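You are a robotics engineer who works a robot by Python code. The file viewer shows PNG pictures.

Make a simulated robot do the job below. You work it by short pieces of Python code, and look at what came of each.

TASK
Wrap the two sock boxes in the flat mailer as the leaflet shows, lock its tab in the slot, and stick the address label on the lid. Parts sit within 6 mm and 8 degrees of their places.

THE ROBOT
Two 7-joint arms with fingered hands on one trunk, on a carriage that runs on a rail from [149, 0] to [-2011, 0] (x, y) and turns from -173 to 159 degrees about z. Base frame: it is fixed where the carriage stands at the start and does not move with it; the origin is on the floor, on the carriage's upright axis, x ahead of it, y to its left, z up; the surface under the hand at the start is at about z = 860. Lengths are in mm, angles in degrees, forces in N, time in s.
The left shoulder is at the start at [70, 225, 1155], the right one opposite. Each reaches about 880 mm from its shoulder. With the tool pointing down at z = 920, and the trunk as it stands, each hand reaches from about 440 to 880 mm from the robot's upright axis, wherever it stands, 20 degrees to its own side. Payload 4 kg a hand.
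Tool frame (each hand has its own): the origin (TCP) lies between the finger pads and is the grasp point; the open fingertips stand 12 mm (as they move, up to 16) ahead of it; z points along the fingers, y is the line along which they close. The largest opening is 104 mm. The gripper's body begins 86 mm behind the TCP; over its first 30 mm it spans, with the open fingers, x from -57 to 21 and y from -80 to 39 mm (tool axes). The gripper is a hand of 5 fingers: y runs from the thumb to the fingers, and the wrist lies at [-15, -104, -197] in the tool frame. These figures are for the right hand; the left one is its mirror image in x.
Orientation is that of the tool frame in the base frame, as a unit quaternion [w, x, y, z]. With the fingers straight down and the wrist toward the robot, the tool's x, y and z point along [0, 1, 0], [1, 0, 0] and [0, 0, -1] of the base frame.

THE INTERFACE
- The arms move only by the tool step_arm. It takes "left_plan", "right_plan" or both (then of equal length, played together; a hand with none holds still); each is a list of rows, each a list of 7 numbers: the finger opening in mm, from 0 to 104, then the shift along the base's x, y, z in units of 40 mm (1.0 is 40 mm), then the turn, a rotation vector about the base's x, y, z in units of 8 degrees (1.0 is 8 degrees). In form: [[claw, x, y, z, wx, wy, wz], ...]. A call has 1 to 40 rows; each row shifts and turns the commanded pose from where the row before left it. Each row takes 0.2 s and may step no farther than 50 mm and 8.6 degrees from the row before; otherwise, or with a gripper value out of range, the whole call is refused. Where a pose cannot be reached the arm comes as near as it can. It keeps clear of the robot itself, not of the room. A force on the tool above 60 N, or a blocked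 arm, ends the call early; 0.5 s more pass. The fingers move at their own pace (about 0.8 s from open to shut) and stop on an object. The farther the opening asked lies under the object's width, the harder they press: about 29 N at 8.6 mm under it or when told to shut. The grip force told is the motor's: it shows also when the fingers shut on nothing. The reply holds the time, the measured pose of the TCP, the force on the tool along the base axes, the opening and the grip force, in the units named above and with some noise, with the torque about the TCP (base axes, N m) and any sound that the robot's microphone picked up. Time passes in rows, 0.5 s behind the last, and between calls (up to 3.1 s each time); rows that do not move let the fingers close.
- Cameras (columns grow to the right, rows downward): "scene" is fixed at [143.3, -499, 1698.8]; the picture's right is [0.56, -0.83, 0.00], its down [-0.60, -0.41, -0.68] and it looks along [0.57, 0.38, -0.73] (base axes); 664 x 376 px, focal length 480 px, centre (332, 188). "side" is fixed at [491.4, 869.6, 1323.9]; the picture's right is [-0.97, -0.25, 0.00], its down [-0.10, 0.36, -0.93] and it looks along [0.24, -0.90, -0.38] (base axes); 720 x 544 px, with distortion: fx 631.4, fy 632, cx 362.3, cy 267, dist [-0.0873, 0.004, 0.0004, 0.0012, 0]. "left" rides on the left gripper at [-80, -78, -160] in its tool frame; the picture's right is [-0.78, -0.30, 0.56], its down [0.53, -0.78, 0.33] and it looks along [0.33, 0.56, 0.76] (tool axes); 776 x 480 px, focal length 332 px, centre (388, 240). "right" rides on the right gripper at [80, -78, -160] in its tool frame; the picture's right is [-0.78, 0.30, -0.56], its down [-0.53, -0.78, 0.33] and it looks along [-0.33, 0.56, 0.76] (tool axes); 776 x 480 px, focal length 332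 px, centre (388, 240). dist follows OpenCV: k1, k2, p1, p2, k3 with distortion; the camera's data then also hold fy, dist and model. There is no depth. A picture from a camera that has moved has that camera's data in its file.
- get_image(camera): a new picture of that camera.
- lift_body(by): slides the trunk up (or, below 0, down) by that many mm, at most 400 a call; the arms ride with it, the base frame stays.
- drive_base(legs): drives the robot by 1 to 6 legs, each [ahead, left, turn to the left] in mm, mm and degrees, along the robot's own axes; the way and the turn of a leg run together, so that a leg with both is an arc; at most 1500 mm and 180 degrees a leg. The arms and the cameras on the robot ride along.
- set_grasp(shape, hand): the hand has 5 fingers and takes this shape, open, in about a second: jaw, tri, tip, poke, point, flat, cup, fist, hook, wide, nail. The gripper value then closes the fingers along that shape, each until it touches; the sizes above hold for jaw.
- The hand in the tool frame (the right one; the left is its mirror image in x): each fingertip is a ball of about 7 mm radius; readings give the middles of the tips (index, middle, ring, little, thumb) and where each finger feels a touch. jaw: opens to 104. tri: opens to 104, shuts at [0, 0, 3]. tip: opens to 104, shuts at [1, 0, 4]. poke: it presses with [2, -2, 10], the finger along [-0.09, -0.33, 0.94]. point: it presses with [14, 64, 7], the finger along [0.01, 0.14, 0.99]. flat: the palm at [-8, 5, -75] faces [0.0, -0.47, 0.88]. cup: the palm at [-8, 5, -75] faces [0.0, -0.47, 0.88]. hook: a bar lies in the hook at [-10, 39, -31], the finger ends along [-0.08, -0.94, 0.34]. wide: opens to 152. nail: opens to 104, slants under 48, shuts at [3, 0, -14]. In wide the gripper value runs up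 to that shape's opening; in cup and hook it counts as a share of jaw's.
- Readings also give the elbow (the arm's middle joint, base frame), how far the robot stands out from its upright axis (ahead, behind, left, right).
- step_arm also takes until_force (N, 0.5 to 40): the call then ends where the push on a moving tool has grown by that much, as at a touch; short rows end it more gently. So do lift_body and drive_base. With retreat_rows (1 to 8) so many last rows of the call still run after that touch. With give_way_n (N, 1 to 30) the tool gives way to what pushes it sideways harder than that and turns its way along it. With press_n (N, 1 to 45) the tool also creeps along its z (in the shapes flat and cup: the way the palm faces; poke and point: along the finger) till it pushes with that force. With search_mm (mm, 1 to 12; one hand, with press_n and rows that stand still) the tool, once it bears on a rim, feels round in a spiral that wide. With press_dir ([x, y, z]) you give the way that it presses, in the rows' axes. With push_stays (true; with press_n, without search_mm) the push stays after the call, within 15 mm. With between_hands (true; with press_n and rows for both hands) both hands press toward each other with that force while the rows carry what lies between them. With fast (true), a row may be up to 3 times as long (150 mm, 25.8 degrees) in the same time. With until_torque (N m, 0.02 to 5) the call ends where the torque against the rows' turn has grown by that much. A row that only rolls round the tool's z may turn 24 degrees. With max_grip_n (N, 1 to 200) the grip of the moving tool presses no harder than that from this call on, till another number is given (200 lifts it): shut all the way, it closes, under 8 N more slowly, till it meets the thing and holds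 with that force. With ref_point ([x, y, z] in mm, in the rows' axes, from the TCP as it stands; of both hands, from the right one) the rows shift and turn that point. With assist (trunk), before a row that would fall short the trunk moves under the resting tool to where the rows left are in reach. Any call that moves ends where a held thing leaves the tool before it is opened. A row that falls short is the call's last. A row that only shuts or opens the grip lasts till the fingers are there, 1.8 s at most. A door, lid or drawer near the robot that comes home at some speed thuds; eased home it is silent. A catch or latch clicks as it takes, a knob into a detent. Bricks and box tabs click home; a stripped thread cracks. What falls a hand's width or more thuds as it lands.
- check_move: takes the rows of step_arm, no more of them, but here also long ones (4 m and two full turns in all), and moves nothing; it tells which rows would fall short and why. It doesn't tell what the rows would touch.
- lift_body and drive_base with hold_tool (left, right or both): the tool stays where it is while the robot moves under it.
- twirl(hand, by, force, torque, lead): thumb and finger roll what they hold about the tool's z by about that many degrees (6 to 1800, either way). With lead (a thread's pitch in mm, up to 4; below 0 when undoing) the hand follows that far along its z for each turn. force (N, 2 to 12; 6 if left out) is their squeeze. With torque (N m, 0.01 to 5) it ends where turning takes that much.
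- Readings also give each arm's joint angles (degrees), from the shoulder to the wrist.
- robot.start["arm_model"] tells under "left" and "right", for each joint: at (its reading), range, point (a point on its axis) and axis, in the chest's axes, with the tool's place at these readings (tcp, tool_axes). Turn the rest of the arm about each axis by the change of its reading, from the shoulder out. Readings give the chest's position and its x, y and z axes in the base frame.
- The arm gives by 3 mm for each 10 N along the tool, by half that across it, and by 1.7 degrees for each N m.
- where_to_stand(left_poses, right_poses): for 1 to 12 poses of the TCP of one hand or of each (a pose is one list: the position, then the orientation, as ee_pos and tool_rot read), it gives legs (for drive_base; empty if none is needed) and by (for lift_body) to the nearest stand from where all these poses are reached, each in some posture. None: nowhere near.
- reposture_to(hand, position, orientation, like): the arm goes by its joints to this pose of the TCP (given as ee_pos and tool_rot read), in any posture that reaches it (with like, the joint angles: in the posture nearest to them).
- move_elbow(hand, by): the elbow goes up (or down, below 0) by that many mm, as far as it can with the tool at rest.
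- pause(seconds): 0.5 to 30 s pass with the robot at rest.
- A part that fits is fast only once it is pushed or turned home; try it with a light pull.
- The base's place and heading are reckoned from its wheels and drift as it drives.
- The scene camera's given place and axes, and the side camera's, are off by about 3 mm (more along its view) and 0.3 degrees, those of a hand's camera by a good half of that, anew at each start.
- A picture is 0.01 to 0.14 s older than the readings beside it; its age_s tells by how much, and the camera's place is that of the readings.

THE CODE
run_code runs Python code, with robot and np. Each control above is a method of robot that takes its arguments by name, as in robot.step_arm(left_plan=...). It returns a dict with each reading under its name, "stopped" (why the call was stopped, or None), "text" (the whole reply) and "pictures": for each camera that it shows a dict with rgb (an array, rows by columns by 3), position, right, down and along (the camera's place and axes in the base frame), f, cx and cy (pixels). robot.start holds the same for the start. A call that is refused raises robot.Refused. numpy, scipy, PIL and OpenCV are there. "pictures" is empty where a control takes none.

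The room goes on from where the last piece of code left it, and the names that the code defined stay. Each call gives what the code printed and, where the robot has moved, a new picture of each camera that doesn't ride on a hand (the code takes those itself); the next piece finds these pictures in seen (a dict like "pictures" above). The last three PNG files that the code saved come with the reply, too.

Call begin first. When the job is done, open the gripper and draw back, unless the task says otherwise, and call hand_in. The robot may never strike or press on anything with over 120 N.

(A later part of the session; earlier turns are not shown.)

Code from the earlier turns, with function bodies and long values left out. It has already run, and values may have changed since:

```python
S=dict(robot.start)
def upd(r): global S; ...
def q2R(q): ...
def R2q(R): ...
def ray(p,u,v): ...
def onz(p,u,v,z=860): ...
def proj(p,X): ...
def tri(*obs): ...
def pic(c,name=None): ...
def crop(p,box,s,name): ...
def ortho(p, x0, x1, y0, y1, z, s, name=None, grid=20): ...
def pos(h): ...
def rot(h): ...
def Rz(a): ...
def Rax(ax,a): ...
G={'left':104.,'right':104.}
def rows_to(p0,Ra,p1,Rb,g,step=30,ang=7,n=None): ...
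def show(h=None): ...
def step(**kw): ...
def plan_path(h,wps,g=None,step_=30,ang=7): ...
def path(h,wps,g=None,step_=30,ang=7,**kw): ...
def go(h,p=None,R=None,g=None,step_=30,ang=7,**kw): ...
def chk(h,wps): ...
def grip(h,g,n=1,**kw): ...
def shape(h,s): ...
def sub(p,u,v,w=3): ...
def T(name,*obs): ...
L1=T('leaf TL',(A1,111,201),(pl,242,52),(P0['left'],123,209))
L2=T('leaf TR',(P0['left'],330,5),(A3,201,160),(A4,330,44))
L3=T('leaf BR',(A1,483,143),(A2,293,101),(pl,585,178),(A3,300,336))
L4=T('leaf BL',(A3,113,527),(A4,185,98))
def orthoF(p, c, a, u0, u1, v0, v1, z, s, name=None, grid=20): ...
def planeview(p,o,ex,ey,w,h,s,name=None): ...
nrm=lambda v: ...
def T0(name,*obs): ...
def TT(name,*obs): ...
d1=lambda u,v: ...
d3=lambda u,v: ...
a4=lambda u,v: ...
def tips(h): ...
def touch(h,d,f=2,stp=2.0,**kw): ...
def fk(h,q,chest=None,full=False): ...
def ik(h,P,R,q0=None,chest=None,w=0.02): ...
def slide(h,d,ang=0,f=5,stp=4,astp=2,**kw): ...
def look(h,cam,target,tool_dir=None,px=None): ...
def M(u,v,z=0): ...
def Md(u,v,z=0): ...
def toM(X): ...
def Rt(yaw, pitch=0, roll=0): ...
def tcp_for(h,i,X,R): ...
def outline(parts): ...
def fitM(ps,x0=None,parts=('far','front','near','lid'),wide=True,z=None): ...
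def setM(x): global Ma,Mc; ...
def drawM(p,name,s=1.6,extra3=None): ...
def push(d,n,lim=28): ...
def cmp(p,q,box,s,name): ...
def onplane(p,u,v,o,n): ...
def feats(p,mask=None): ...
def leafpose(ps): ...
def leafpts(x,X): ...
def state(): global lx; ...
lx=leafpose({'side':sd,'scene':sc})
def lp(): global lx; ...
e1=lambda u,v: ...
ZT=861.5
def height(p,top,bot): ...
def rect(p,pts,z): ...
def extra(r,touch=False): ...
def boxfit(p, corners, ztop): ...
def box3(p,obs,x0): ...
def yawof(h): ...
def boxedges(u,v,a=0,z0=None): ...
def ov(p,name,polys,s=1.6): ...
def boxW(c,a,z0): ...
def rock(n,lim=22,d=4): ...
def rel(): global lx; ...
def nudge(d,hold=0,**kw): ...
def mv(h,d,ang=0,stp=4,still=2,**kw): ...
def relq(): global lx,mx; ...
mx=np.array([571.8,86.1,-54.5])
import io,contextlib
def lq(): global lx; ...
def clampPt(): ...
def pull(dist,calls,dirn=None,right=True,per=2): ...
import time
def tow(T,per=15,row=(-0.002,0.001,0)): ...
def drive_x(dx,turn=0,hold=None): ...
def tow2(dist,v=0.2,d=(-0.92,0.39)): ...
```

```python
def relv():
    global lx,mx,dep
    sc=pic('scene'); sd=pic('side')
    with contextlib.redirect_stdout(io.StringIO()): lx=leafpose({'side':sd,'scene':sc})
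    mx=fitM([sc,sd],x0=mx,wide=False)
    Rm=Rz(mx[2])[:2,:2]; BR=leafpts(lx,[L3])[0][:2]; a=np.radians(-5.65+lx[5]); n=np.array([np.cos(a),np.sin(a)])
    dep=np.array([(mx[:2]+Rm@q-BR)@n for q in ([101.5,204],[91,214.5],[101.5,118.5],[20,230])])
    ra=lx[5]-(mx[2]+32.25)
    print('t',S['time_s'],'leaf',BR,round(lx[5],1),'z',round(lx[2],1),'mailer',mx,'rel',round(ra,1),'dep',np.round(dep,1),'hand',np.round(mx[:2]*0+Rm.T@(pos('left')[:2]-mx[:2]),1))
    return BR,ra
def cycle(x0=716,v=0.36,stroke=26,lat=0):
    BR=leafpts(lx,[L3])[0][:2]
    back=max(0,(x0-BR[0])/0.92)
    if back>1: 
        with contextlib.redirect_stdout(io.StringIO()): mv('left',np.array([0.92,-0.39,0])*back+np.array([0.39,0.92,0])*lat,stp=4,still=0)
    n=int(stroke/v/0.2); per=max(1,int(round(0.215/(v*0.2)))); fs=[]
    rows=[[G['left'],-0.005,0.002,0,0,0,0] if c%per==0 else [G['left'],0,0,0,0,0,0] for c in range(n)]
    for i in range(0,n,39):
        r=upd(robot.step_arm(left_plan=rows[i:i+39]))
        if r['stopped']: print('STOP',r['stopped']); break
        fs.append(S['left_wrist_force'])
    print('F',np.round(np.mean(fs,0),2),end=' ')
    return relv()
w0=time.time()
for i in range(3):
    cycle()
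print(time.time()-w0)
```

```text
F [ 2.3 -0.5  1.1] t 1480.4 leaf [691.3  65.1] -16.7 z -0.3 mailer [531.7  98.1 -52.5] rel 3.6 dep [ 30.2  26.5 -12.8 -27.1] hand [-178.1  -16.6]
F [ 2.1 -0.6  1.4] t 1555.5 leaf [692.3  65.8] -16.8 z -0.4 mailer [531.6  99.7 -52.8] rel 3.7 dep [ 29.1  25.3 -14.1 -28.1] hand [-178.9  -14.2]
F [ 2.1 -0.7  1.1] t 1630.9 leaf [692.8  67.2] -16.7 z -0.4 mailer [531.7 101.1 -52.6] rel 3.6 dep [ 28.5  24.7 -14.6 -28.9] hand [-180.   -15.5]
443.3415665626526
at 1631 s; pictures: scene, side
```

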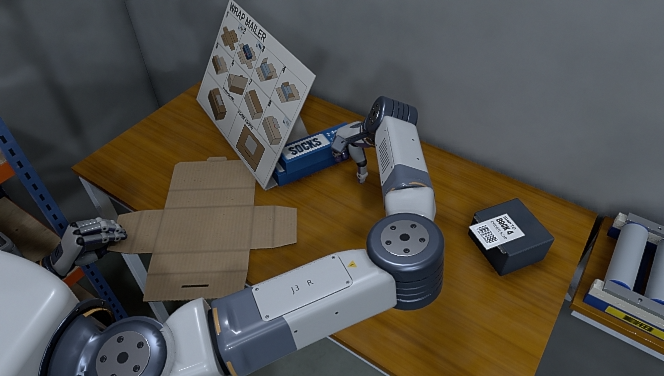

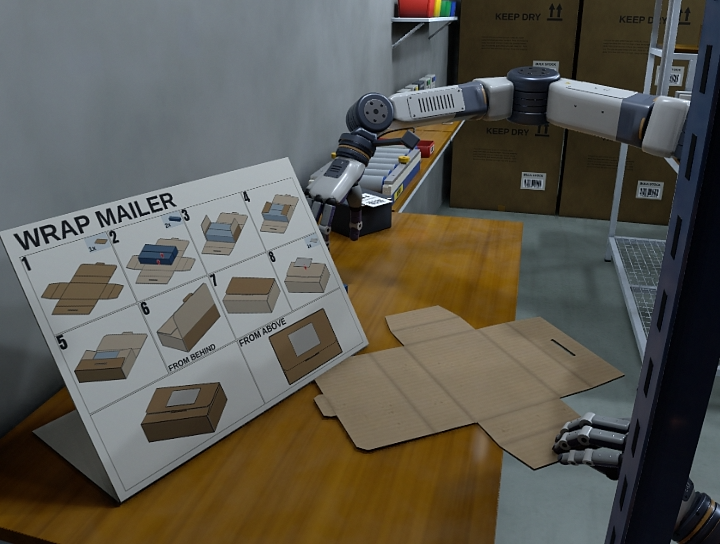

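```python
def run(n,**kw):
    w0=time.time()
    for i in range(n):
        BR=leafpts(lx,[L3])[0][:2]
        lat=float(np.clip((-16.8-lx[5])*-3.0 + (98-mx[1])*0.0,-3,3))
        BR,ra=cycle(lat=-1.2,**kw)
        if dep[0]<1 or not(-3<ra<16) or abs(lx[3])>2 or abs(lx[4])>2 or BR[0]>712: print('check'); break
    print('wall',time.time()-w0, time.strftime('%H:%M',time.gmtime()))
run(5,x0=720,stroke=30,v=0.36)
```

```text
F [ 2.4 -0.8  0.8] t 1717.2 leaf [693.3  68.2] -16.7 z -0.4 mailer [530.5 102.8 -52.6] rel 3.6 dep [ 26.7  22.9 -16.4 -30.6] hand [-178.6  -16.4]
F [ 2.1 -0.4  1.1] t 1804.5 leaf [693.6  69.8] -16.6 z -0.5 mailer [529.3 104.3 -52.6] rel 3.7 dep [ 25.5  21.7 -17.7 -31.8] hand [-179.6  -15.3]
F [ 1.9 -0.4  1.3] t 1891.5 leaf [693.2  70.5] -16.2 z -0.4 mailer [527.2 105.9 -52.6] rel 4.2 dep [ 24.3  20.6 -19.4 -32.4] hand [-178.7  -16.2]
F [ 2.  -0.7  1. ] t 1977.8 leaf [693.6  71.7] -16.1 z -0.6 mailer [525.9 107.2 -52.6] rel 4.2 dep [ 22.8  19.2 -21.  -33.9] hand [-178.1  -15.1]
F [ 2.  -0.8  1.2] t 2064.4 leaf [692.2  74. ] -16.4 z -0.4 mailer [524.1 109.6 -52.6] rel 3.9 dep [ 21.8  18.1 -21.5 -35.2] hand [-178.4  -16.2]
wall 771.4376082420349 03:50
at 2064 s; pictures: scene, side
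```

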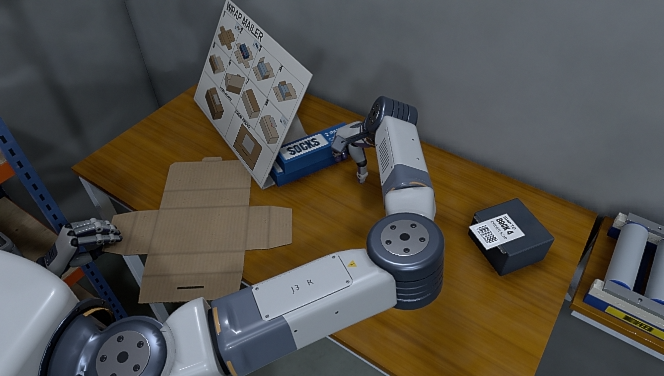

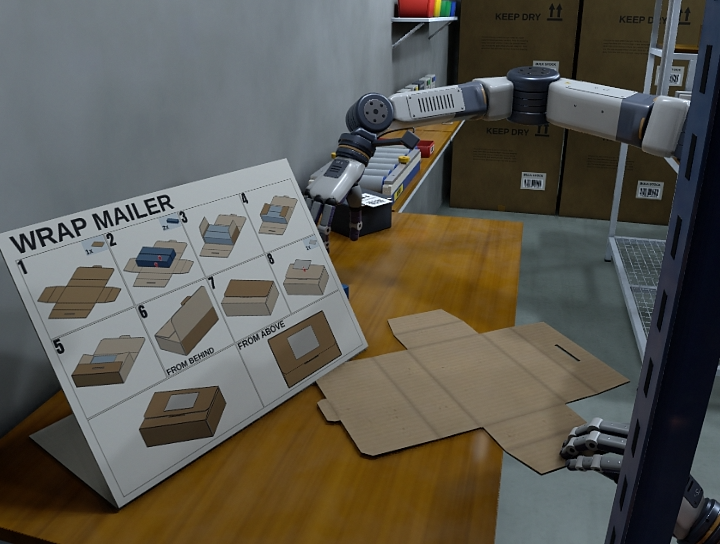

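```python
def run(n,lat=-2.5,**kw):
    w0=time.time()
    for i in range(n):
        BR,ra=cycle(lat=lat,**kw)
        if dep[0]<1 or not(-3<ra<16) or abs(lx[3])>2 or abs(lx[4])>2 or BR[0]>708: print('check'); break
    print('wall',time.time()-w0, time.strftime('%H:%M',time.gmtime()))
run(6,x0=722,stroke=30,v=0.36)
```

```text
F [ 2.2 -0.8  1.1] t 2151.0 leaf [695.1  74.9] -16.5 z -0.5 mailer [526.5 109.  -52. ] rel 3.3 dep [ 20.6  16.7 -22.  -37.2] hand [-180.   -16.8]
F [ 2.3 -0.5  1.2] t 2237.5 leaf [694.   77.2] -16.9 z -0.6 mailer [524.7 110.  -51.7] rel 2.5 dep [ 19.1  15.  -22.6 -39.5] hand [-179.7  -15.9]
F [ 2.1 -0.5  1.6] t 2324.0 leaf [695.   80.5] -17.7 z -0.8 mailer [526.3 110.8 -51. ] rel 1.0 dep [ 17.6  13.2 -22.  -42.6] hand [-179.1  -15.7]
F [ 1.6 -0.9  1.2] t 2411.0 leaf [693.7  83.7] -18.9 z -0.8 mailer [525.7 111.5 -50.4] rel -0.8 dep [ 15.9  11.1 -21.3 -46.1] hand [-181.1  -15.7]
F [ 1.6 -0.8  1.4] t 2497.4 leaf [694.6  87.7] -20.3 z -1.1 mailer [526.7 112.5 -49.5] rel -3.1 dep [ 12.7   7.2 -21.4 -51.7] hand [-179.9  -14.9]
check
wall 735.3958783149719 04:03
at 2497 s; pictures: scene, side
```

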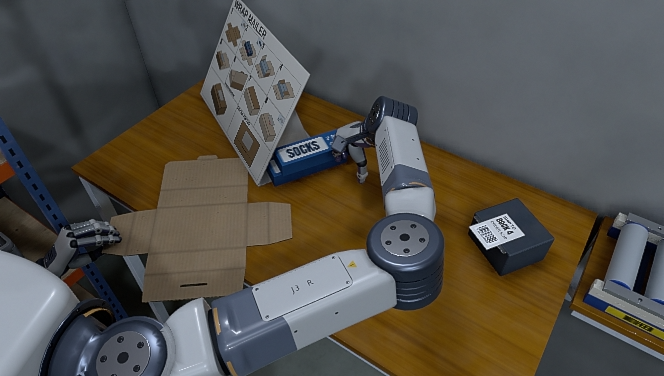

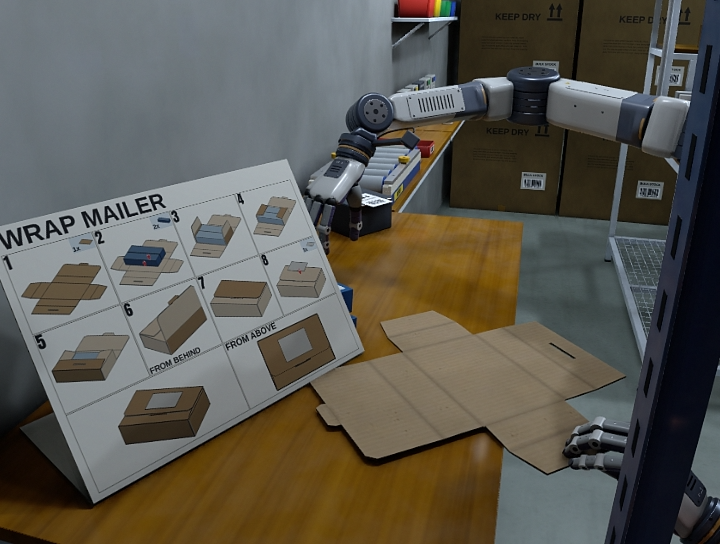

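```python
def run(n,lat=0,**kw):
    w0=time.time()
    for i in range(n):
        a=np.radians(-5.65+lx[5]); x0=1067-(-420*np.sin(a)+192*np.cos(a))
        BR0=leafpts(lx,[L3])[0][:2]
        BR,ra=cycle(lat=lat,x0=x0,**kw)
        if dep[0]<0 or not(-14<ra<16) or abs(lx[3])>2 or abs(lx[4])>2 or mx[0]<508: print('check'); break
    print('wall',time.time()-w0, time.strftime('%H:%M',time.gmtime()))
run(4,stroke=22,v=0.27)
```

```text
F [ 1.5 -1.1  1.7] t 2581.2 leaf [690.3  93.3] -22.2 z -0.8 mailer [522.  116.3 -48.7] rel -5.7 dep [  8.    1.9 -22.5 -58.9] hand [-179.7  -12.6]
F [ 0.4 -0.1  0.8] t 2666.3 leaf [706.7 164.7] -13.7 z 0.6 mailer [549.8 153.8 -36. ] rel -10.0 dep [ 11.2   4.1 -13.3 -59.5] hand [-191.1  -21.2]
F [ 0.2 -0.1  1.6] t 2755.6 leaf [731.  231.9] -3.2 z 0.6 mailer [597.8 195.1 -20.2] rel -15.3 dep [ 13.6   5.4  -3.2 -61.2] hand [-198.5  -23. ]
check
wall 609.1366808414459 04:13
at 2756 s; pictures: scene, side
```

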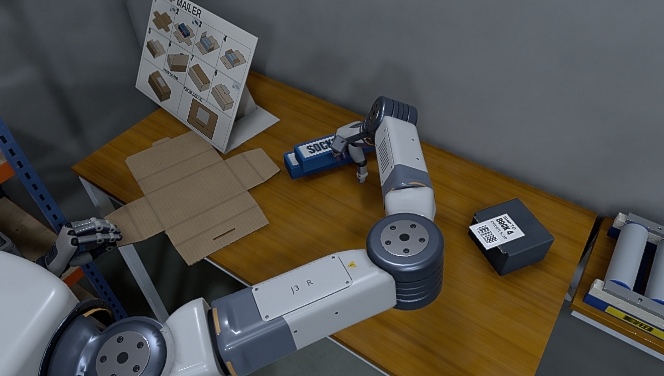

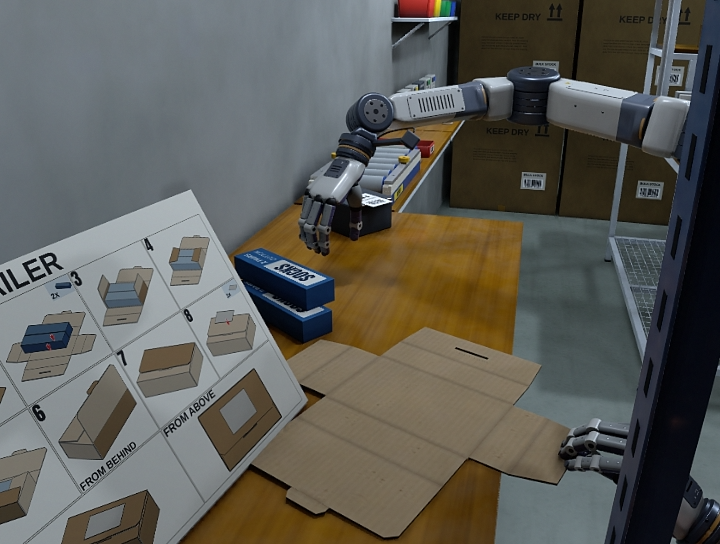

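```python
print(L1,L2,L3,L4); show()
def leafframe():
    P=leafpts(lx,[L1,L2,L3,L4]); return P
P=leafframe(); print(np.round(P,1))
def boardR():
    P=leafframe(); BR=P[2]; 
    others=[p for i,p in enumerate(P) if i!=2]
    top=[p for p in others if p[2]>1000]; TR=min(top,key=lambda p:p[1]); BLf=[p for p in others if p[2]<1000][0]
    e=(TR-BR)/np.linalg.norm(TR-BR); t=(BLf-BR)/np.linalg.norm(BLf-BR); y=np.cross(t,e); y/=np.linalg.norm(y)
    return BR,e,t,np.c_[e,y,t]
BRp,e_,t_,Rb=boardR(); print(BRp,e_,t_,Rb, np.linalg.det(Rb))
gp=BRp+e_*170+t_*18
wps=[(np.array([740,-110,1030.]),rot('right')),(gp-t_*150+[-20,0,20],Rb),(gp-t_*60,Rb),(gp,Rb)]
chk('right',wps)
```

```text
[ 987.4  469.2 1128.4] [ 950.8   53.9 1127.3] [799.7  69.  866.5] [844.6 487.4 866.6]
left pos [403.5 242.1 863.5] F [0.4, -0.1, 1.7] T [0.03, -0.07, -0.02] gap 0.2 gf 25.3 J [-24.3, 31.4, -14.1, 114.7, -10.4, 37.4, 34.6]
right pos [ 791.1 -104.7  954.5] F [-0.2, 0.8, -0.4] T [0.02, 0.01, -0.01] gap 67.5 gf 0.0 J [99.9, 56.4, -105.1, 73.1, 119.3, -54.4, -38.7]
[[ 942.7  620.1 1128.9]
 [ 882.8  207.5 1126.8]
 [ 731.   231.9  867.1]
 [ 799.3  647.1  868. ]]
[731.  231.9 867.1] [ 0.5 -0.1  0.9] [0.2 1.  0. ] [[ 0.5  0.8  0.2]
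 [-0.1 -0.1  1. ]
 [ 0.9 -0.5  0. ]] 0.9999928438886989
every row is in reach
right fingertips at the last pose, as now bent (base frame): [[857.0, 234.0, 999.0], [848.0, 235.0, 985.0], [839.0, 233.0, 970.0], [833.0, 222.0, 956.0], [785.0, 244.0, 1035.0]]
at 2759 s; pictures: scene, side
```

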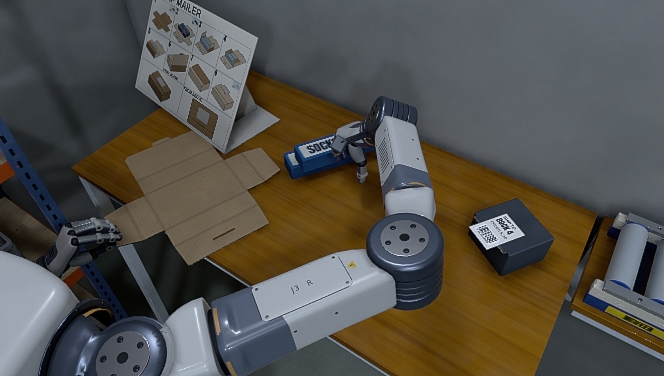

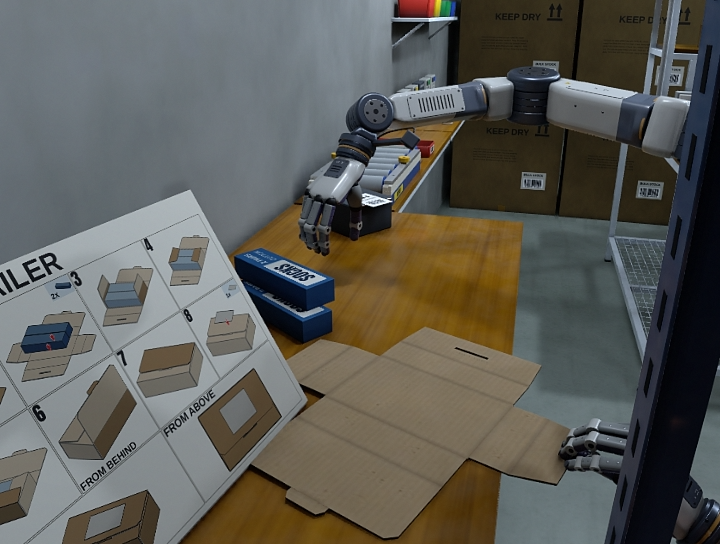

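```python
path('right',wps[:3],g=56,step_=35,ang=8)
relv(); BRp,e_,t_,Rb=boardR(); gp=BRp+e_*170+t_*18
pr=pic('right'); ov(pr,'r',[leafframe()[[0,1,2,3,0]],[gp,gp-t_*60]],s=1.3)
show('right'); print(gp)
```

```text
t 2766.5 leaf [731.4 231.3] -2.8 z 0.8 mailer [598.  196.  -20.1] rel -15.0 dep [ 13.8   5.7  -3.4 -60.7] hand [-198.8  -23.7]
right pos [ 809.9  176.  1015.1] F [0.4, -0.4, 0.3] T [-0.04, 0.01, 0.02] gap 55.4 gf 0.0 J [103.5, 32.1, -129.4, 83.9, 157.9, 18.5, 70.3]
[ 819.8  236.1 1013.6]
at 2769 s; pictures: scene, side, r.png
```

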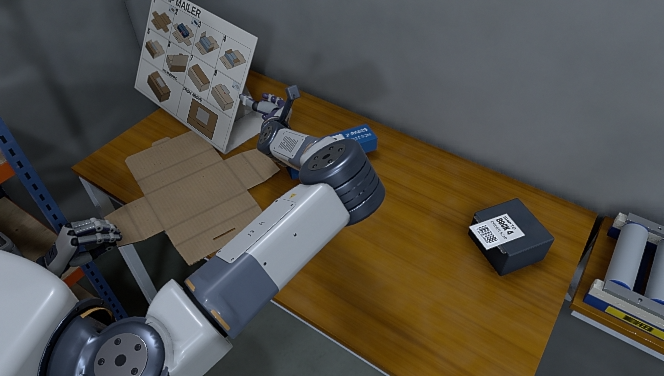

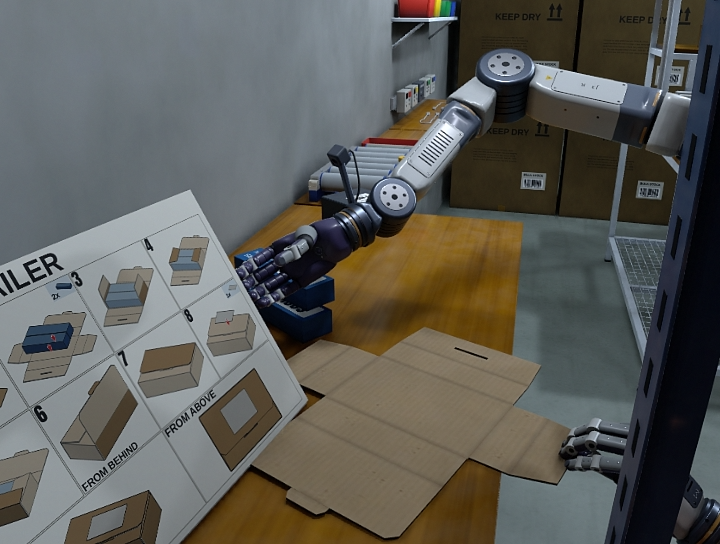

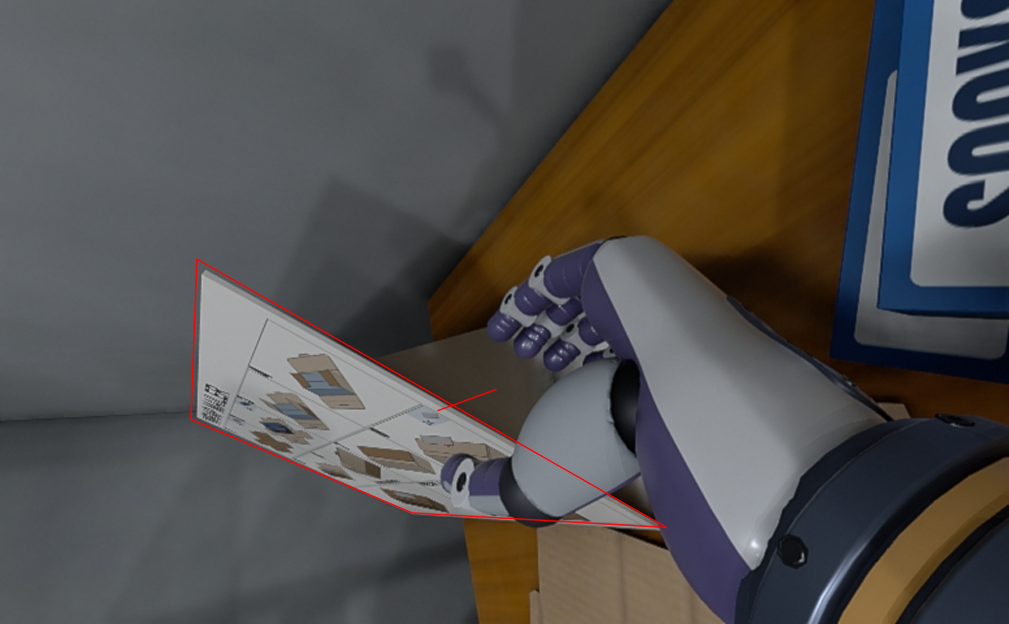

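```python
go('right',gp+t_*4,Rb,step_=15)
grip('right',0,2,max_grip_n=15); show('right')
grip('left',30,3); relv(); setM(mx)
go('left',M(-178,0,864.5),Rt(-20,76),step_=8); grip('left',0,2); show(); relv()
pic('left','l')
```

```text
right pos [ 822.3  239.  1013.1] F [1.6, 0.3, 0.3] T [-0.02, -0.11, 0.03] gap 0.0 gf 14.8 J [101.9, 21.1, -129.9, 73.3, 163.6, 17.0, 70.7]
t 2777.4 leaf [730.3 231. ] -3.0 z 1.3 mailer [597.  196.6 -20.2] rel -15.1 dep [ 13.6   5.4  -3.5 -61.1] hand [-197.9  -24. ]
left pos [429.6 258.6 865. ] F [0.1, 0.1, 2.6] T [0.13, -0.13, 0.01] gap 0.0 gf 24.8 J [-21.3, 28.3, -13.5, 112.7, -10.3, 34.1, 33.1]
right pos [ 822.3  238.6 1013.3] F [-0.6, 0.2, -0.2] T [-0.02, -0.05, 0.0] gap 0.0 gf 14.8 J [101.9, 21.2, -129.9, 73.3, 163.6, 17.1, 70.7]
t 2781.0 leaf [729.7 231.2] -3.2 z 1.3 mailer [597.  196.8 -20.1] rel -15.3 dep [ 13.7   5.4  -3.1 -61.1] hand [-178.5    0.4]
at 2781 s; pictures: scene, side, l.png
```

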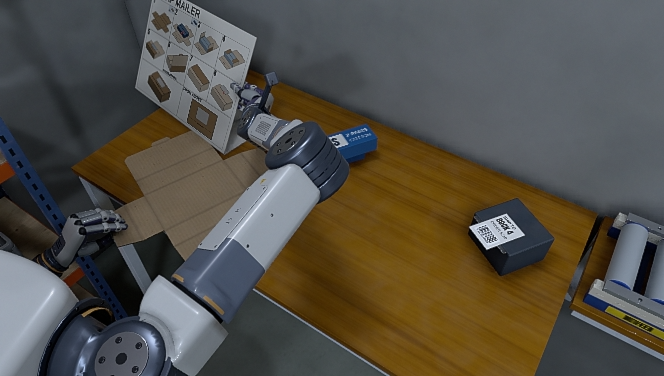

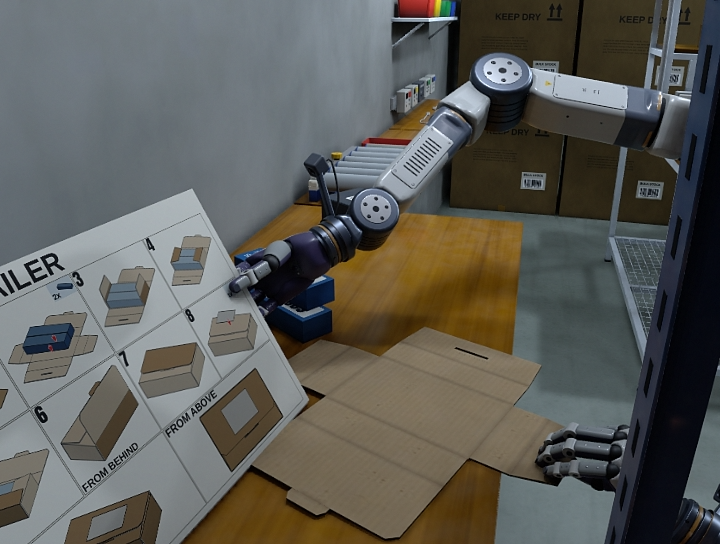

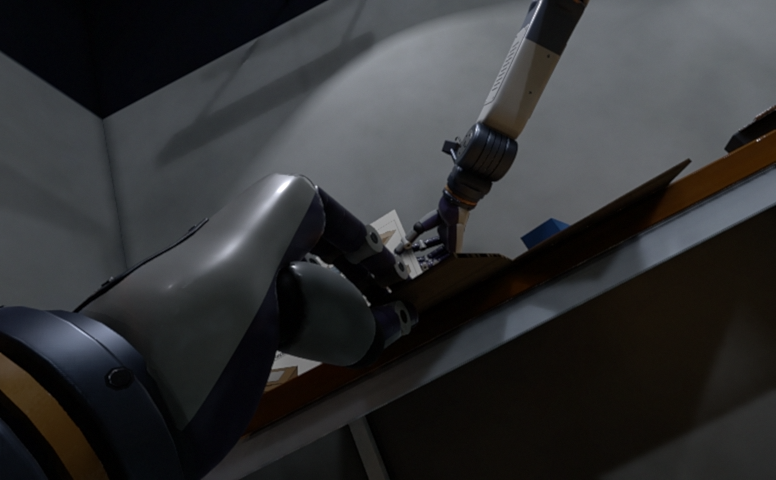

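```python
r=touch('left',[-19,-3,0],f=8,stp=0.6)
show(); relv(); print(lx)
```

```text
touch: None [412.9 255.5 866.6] F [4.5, 0.5, 1.9]
left pos [412.9 255.5 866.6] F [4.5, 0.5, 1.9] T [0.1, -0.15, -0.06] gap 0.0 gf 25.3 J [-24.9, 28.8, -12.2, 114.5, -9.9, 35.5, 32.2]
right pos [ 820.2  239.2 1013.7] F [-2.2, -0.8, 0.6] T [-0.03, -0.01, 0.02] gap 0.0 gf 15.0 J [102.0, 21.2, -130.0, 73.5, 163.7, 17.0, 70.7]
t 2787.9 leaf [727.9 222. ] 3.0 z 3.3 mailer [582.5 189.9 -19.8] rel -9.4 dep [ 13.4   6.5 -11.8 -56.8] hand [-181.8    4.4]
[-71.8 153.    3.3   0.2   1.1   3. ]
at 2788 s; pictures: scene, side
```

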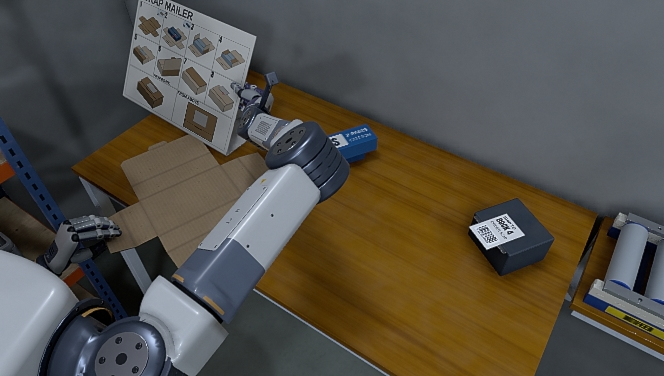

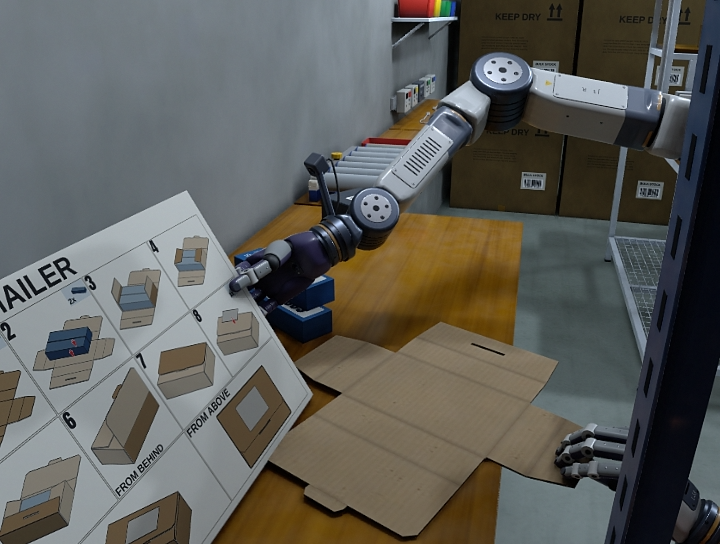

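```python
sd=pic('side'); sc=pic('scene')
print([np.round(onz(sd,u,v,ZT),1) for u,v in [(304,342),(332,333)]])
mv('left',[10,2,0],stp=2)
relv()
dR=np.array([30,-95,0.]); dL=np.array([20,-70,0.]); n=24
rowsR=[[G['right'],*map(float,dR/n/40),0,0,0]]*n; rowsL=[[G['left'],*map(float,dL/n/40),0,0,0]]*n
r=step(left_plan=rowsL,right_plan=rowsR); show(); relv(); print(lx)
```

```text
[array([789.4,  80.6, 861.5]), array([757.1,  42.3, 861.5])]
[419.1 256.  865.6] [-2.11, -0.44, 1.95] [0.13, -0.14, -0.05]
t 2789.7 leaf [730.7 224.8] 0.9 z 1.2 mailer [586.4 192.5 -20.6] rel -10.8 dep [ 12.2   4.9 -11.2 -59.2] hand [-179.     0.7]
left pos [439.2 188.  866.8] F [-0.8, 1.3, 2.7] T [0.08, -0.17, -0.03] gap 0.0 gf 25.3 J [-20.9, 21.2, -20.7, 114.9, -15.2, 28.9, 28.4]
right pos [ 847.9  144.  1013.1] F [-1.0, 2.0, -0.3] T [-0.01, -0.04, -0.02] gap 0.0 gf 14.7 J [99.1, 35.6, -123.3, 76.2, 148.2, 9.4, 74.6]
t 2796.7 leaf [758.2 128.9] 2.0 z 1.0 mailer [585.9 151.4 -11.1] rel -19.2 dep [ -46.4  -55.5  -57.5 -123.9] hand [-151.     7.8]
[-41.5  59.9   1.    0.    0.3   2. ]
at 2797 s; pictures: scene, side
```

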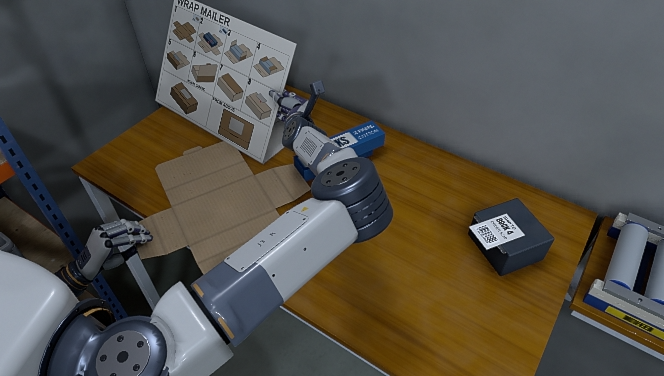

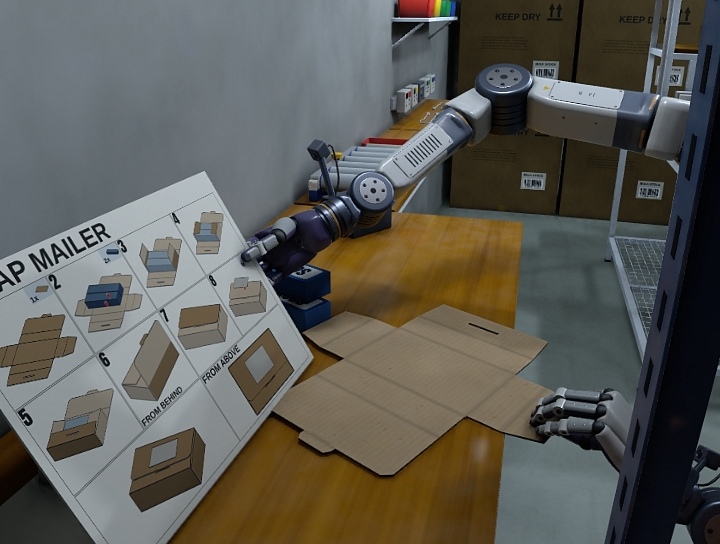

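```python
mx=np.array([602,115,-24.]); sc=pic('scene'); sd=pic('side'); mx=fitM([sc,sd],x0=mx,wide=True); relv(); setM(mx)
drawM(sd,'d',1.6); pic('right','r'); crop(sd,(200,230,400,450),4,'c')
```

```text
t 2796.7 leaf [758.2 128.4] 2.0 z 1.1 mailer [599.1 110.2 -25.9] rel -4.3 dep [ 13.6   7.9 -18.9 -52. ] hand [-177.8    0.1]
at 2801 s; pictures: d.png, r.png, c.png
```

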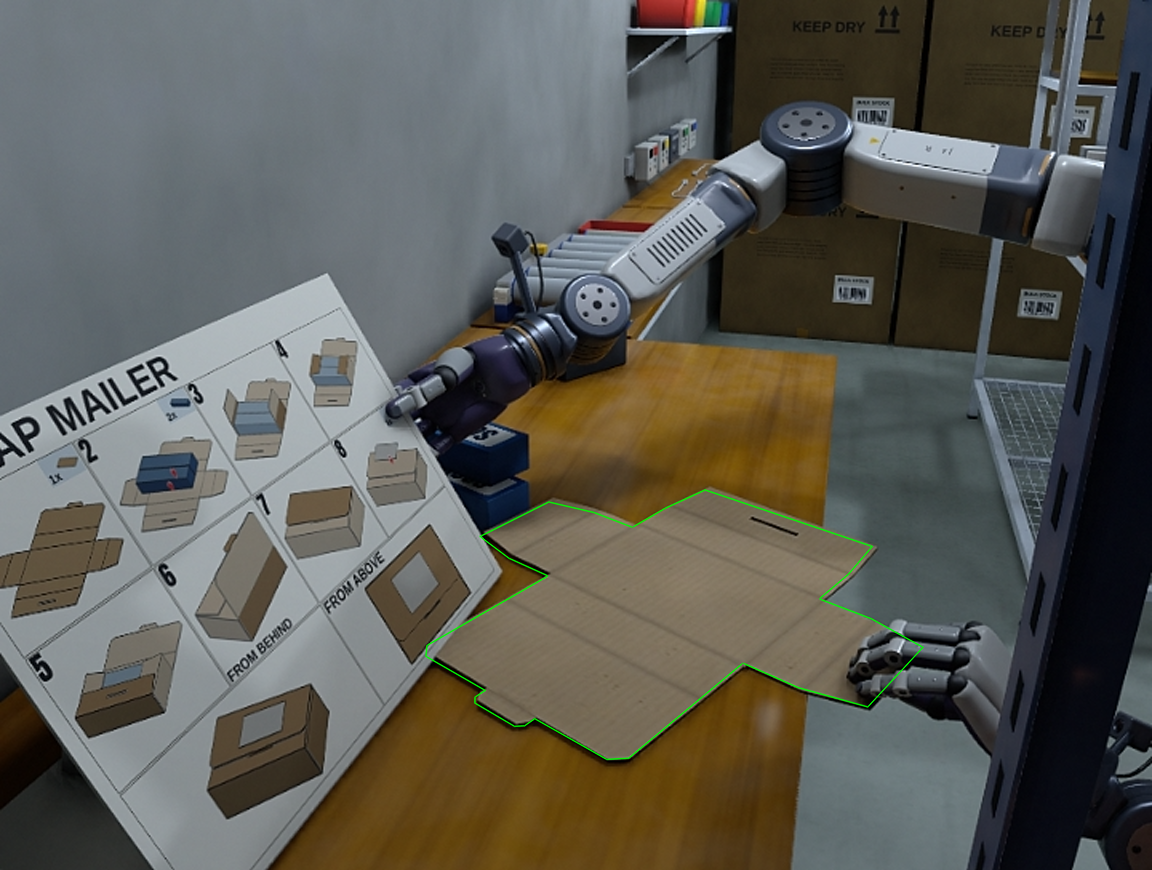

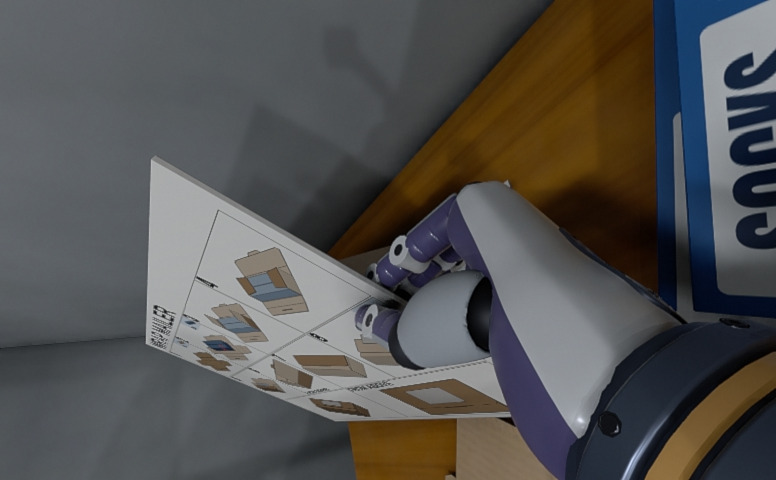

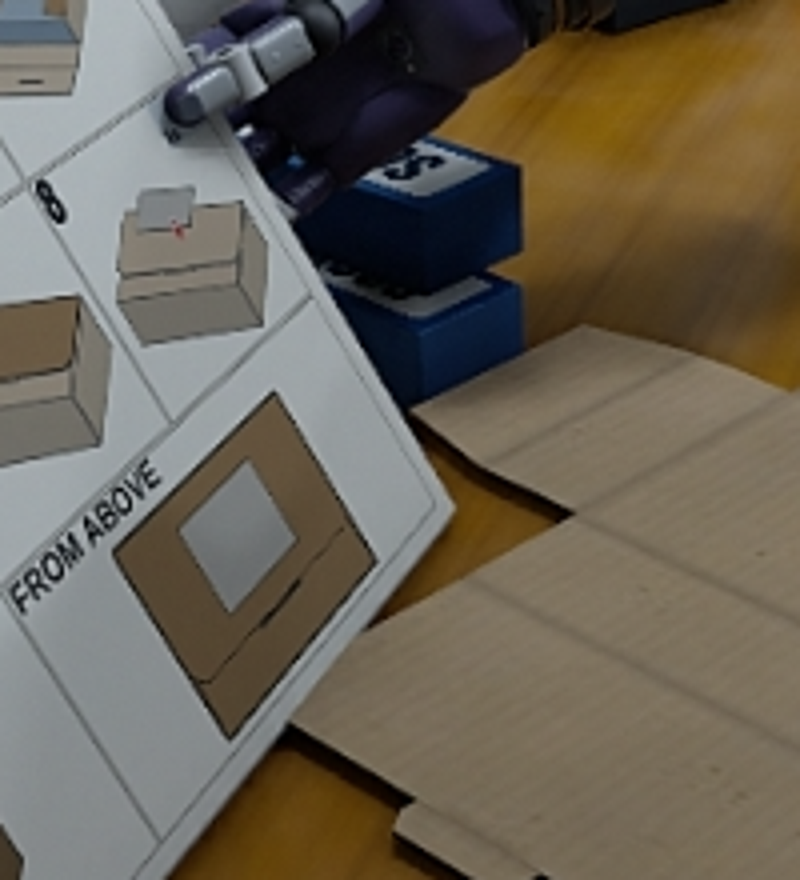

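```python
grip('right',50,3); BRp,e_,t_,Rb=boardR()
go('right',pos('right')-t_*60+[0,0,15],step_=15)
relv(); setM(mx); BRp,e_,t_,Rb=boardR()
n_=np.array([t_[1],-t_[0],0]); n_/=np.linalg.norm(n_)
cp=M(98,203); tc=(cp-BRp)@t_; print(tc)
nb=-Rb[:,1]
Rs=Rt(0,30)
ball=BRp+t_*tc+e_*14+nb*(7+14); print(ball)
tipm=np.array([-8,7,4.])
tp=ball-Rs@tipm
wps=[(np.array([740,20,1060.]),rot('right')),(np.array([650,100,1020.]),Rt(20,30)),(tp+[-50,0,50],Rs),(tp,Rs)]
chk('right',wps)
```

```text
t 2805.2 leaf [755.6 134.7] 1.9 z 1.5 mailer [601.1 112.3 -24.5] rel -5.9 dep [ 14.3   8.2 -15.9 -52.8] hand [-178.7    2.4]
122.31238283769531
[753.8 257.6 890.8]
right hand would fall short: row 2, 3, 4, 5, 6, 7, 8, 9, 10 (row 2: joint 3, 5 at its end (1 is at the shoulder); short by 8.0 mm and 6.0 degrees; another posture of the arm reaches the last pose; with assist the robot looks for a place from which the rows are in reach)
right fingertips at the last pose, as now bent (base frame): [[777.0, 271.0, 904.0], [777.0, 254.0, 904.0], [776.0, 238.0, 907.0], [771.0, 223.0, 919.0], [719.0, 266.0, 871.0]]
at 2808 s; pictures: scene, side
```

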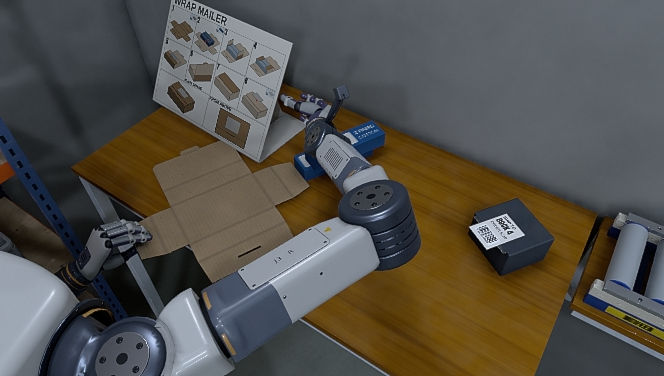

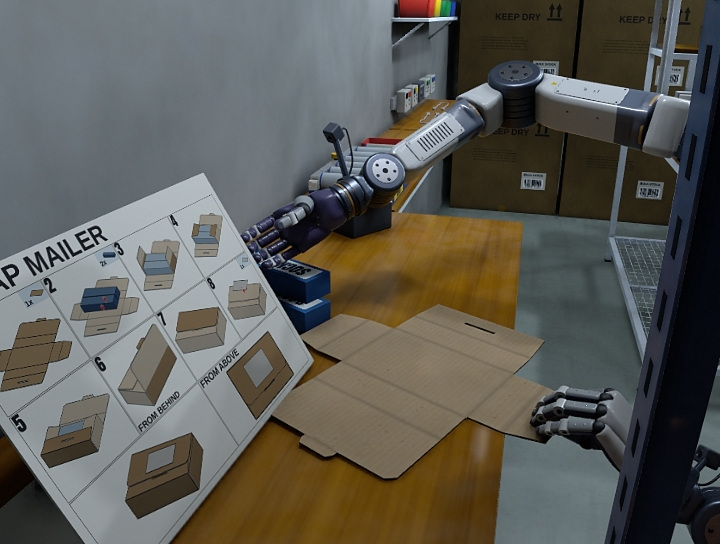

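```python
G['right']=0
wps=[(np.array([790,-10,1050.]),rot('right')),(np.array([720,-40,1040.]),Rt(60)),(np.array([650,100,1000.]),Rt(25,20)),(tp+[-50,0,45],Rs)]
r=robot.check_move(right_plan=plan_path('right',wps,0,100,20)[:40]); print(r['text'][:300])
if 'every row' in r['text']:
    path('right',wps,g=0,step_=35,ang=8); show('right'); relv(); pic('right','r')
```

```text
every row is in reach
right fingertips at the last pose, as now bent (base frame): [[727.0, 272.0, 949.0], [727.0, 255.0, 949.0], [726.0, 239.0, 952.0], [721.0, 224.0, 964.0], [669.0, 266.0, 917.0]]
right pos [696.7 265.5 935.9] F [0.3, 0.2, 0.4] T [-0.01, 0.0, -0.01] gap 0.0 gf 15.2 J [91.8, -0.4, -109.3, 77.2, 30.2, -88.8, 109.5]
t 2816.5 leaf [749.9 149.2] 1.5 z 1.3 mailer [603.4 118.4 -21.8] rel -8.9 dep [ 14.7   7.8 -11.3 -55.1] hand [-178.2    4.1]
at 2819 s; pictures: scene, side, r.png
```

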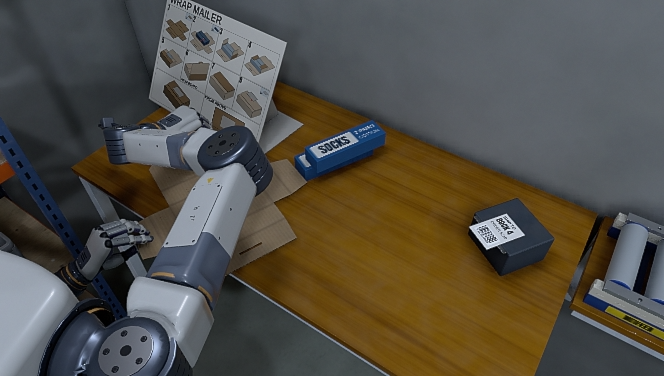

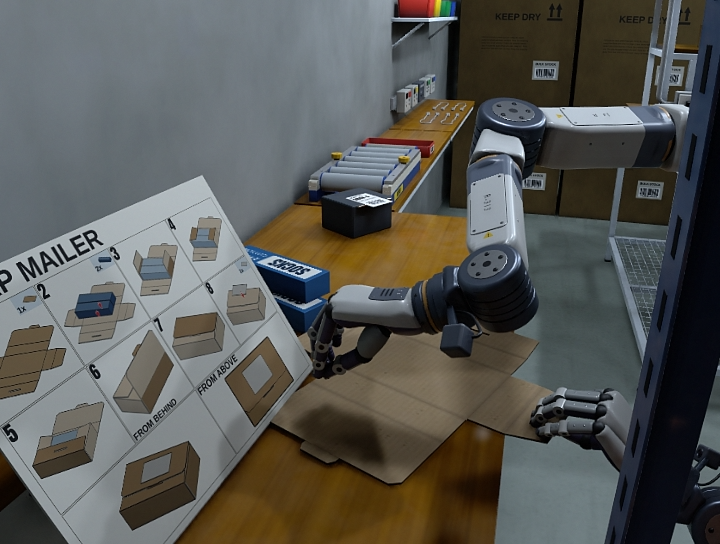

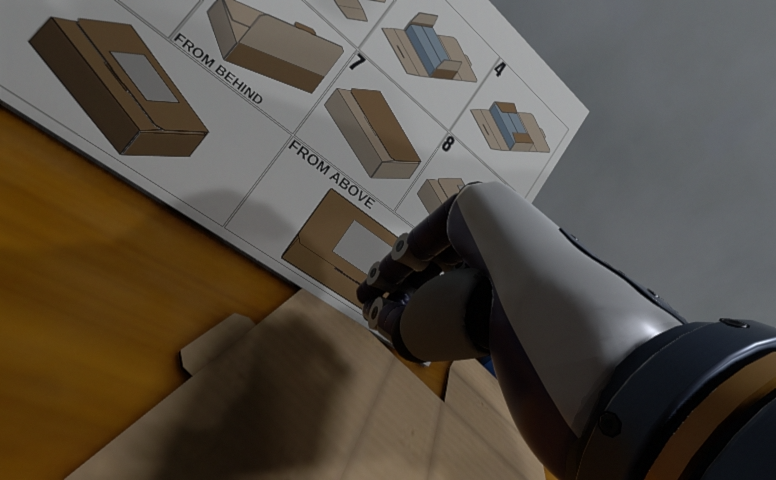

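```python
relv(); setM(mx); BRp,e_,t_,Rb=boardR(); nb=-Rb[:,1]
n_=np.array([t_[1],-t_[0],0]); n_/=np.linalg.norm(n_)
tc=(M(98,198)-BRp)@t_
Rs=Rt(2,27)
ball=BRp+t_*(tc+2)+e_*16+nb*(7+10); tp=ball-Rs@tipm
go('right',tp,Rs,step_=25)
touch('right',n_*22,f=1.5,stp=2); print(S['right_touch'])
relv()
r=touch('left',[-24,-4,0],f=20,stp=0.8); show(); print(S['right_touch']); relv(); print(lx)
pic('right','r')
```

```text
t 2816.5 leaf [748.4 153.8] 1.4 z 1.2 mailer [604.5 120.8 -21. ] rel -9.9 dep [ 14.8   7.7  -9.8 -55.8] hand [-178.3    4.1]
  pos err [-1.7 -2.3 -1.5]
   > stopped in row 8 (right hand): the force on the tool changed by as much as was asked; the commanded pose now lies on the row's line, as far along as the tool got
touch: stopped in row 8 (right hand): the force on the tool changed by as much as was asked; the commanded pose now lies on the row's line, as far along as the tool got [754.9 279.5 891. ] F [-0.2, -0.1, 0.1]
[[9.4, -1.6, 4.4], [-10.3, -1.3, 4.3], [-27.0, -0.9, -2.3], [-42.5, 0.2, -13.6], [1.1, -4.1, 2.5]]
t 2826.6 leaf [746.5 158.1] 1.1 z -0.2 mailer [605.4 123.9 -20.2] rel -10.9 dep [ 14.9   7.6  -8.2 -56.5] hand [-177.2    2.7]
touch: None [419.6 184.7 865. ] F [13.5, 2.9, 1.5]
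left pos [419.6 184.7 865. ] F [13.5, 2.9, 1.5] T [0.12, -0.18, -0.1] gap 0.0 gf 24.9 J [-24.8, 21.7, -19.6, 116.9, -15.1, 30.3, 26.8]
right pos [750.5 279.7 894. ] F [-11.1, -2.1, 3.8] T [0.0, -0.04, -0.09] gap 0.0 gf 15.4 J [82.6, -1.4, -103.0, 61.3, 22.9, -76.0, 100.1]
[None, [-12.8, 19.0, -0.4], [-31.1, 7.7, 4.5], None, None]
t 2833.5 leaf [738.  155.6] 0.6 z -0.3 mailer [588.5 122.2 -20.6] rel -11.0 dep [  6.5  -0.8 -16.4 -65. ] hand [-180.1   -1.1]
[-61.6  86.7  -0.3   0.1   0.1   0.6]
at 2836 s; pictures: scene, side, r.png
```

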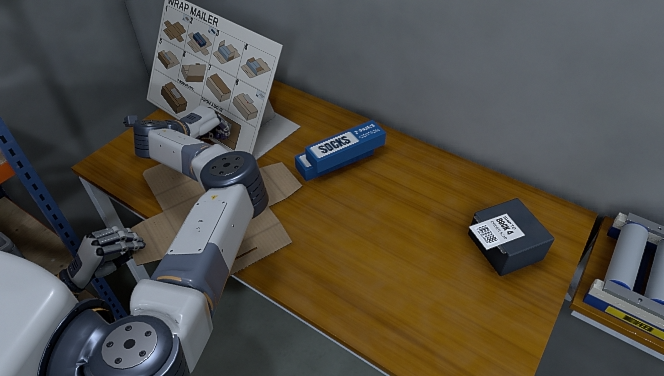

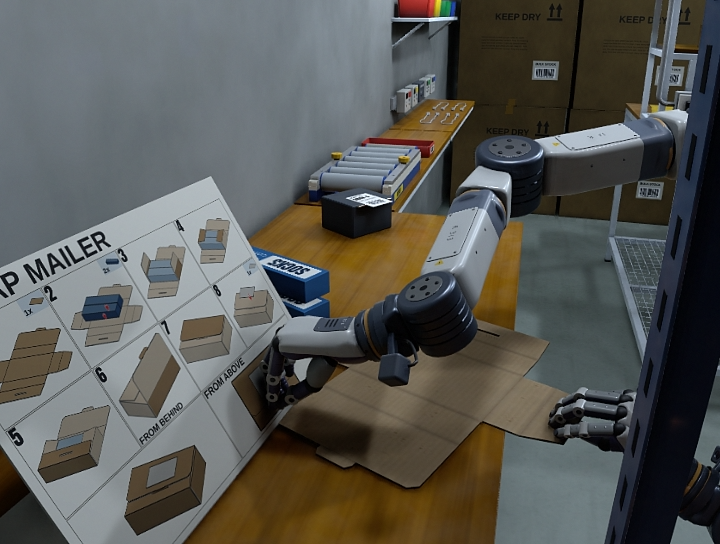

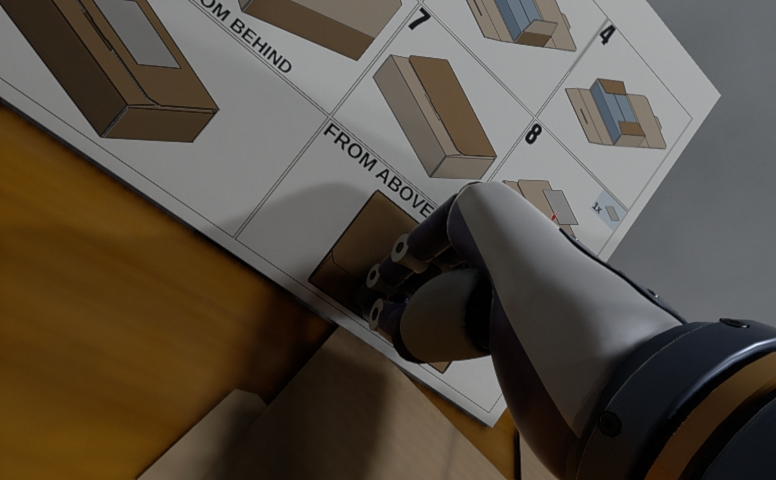

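```python
r=touch('left',[-18,-3,0],f=12,stp=0.7); show(); relv(); print(lx)
pic('right','r')
```

```text
> stopped in row 21 (left hand): the force on the tool changed by as much as was asked; the commanded pose now lies on the row's line, as far along as the tool got
touch: stopped in row 21 (left hand): the force on the tool changed by as much as was asked; the commanded pose now lies on the row's line, as far along as the tool got [408.4 185.5 865. ] F [2.9, 0.1, 0.8]
left pos [408.4 185.5 865. ] F [2.9, 0.1, 0.8] T [0.11, -0.11, -0.01] gap 0.0 gf 25.0 J [-26.9, 22.0, -19.3, 117.9, -14.9, 31.1, 26.3]
right pos [748.8 279.1 895.4] F [-3.4, -1.4, 0.7] T [0.0, -0.04, -0.01] gap 0.0 gf 14.9 J [82.7, -1.3, -102.9, 61.9, 22.9, -76.5, 100.1]
t 2842.4 leaf [736.  154.7] 0.5 z -0.2 mailer [583.9 120.7 -21.1] rel -10.7 dep [  5.   -2.2 -18.4 -66.2] hand [-187.    -2.6]
[-63.6  85.7  -0.2   0.1   0.    0.5]
at 2845 s; pictures: scene, side, r.png
```

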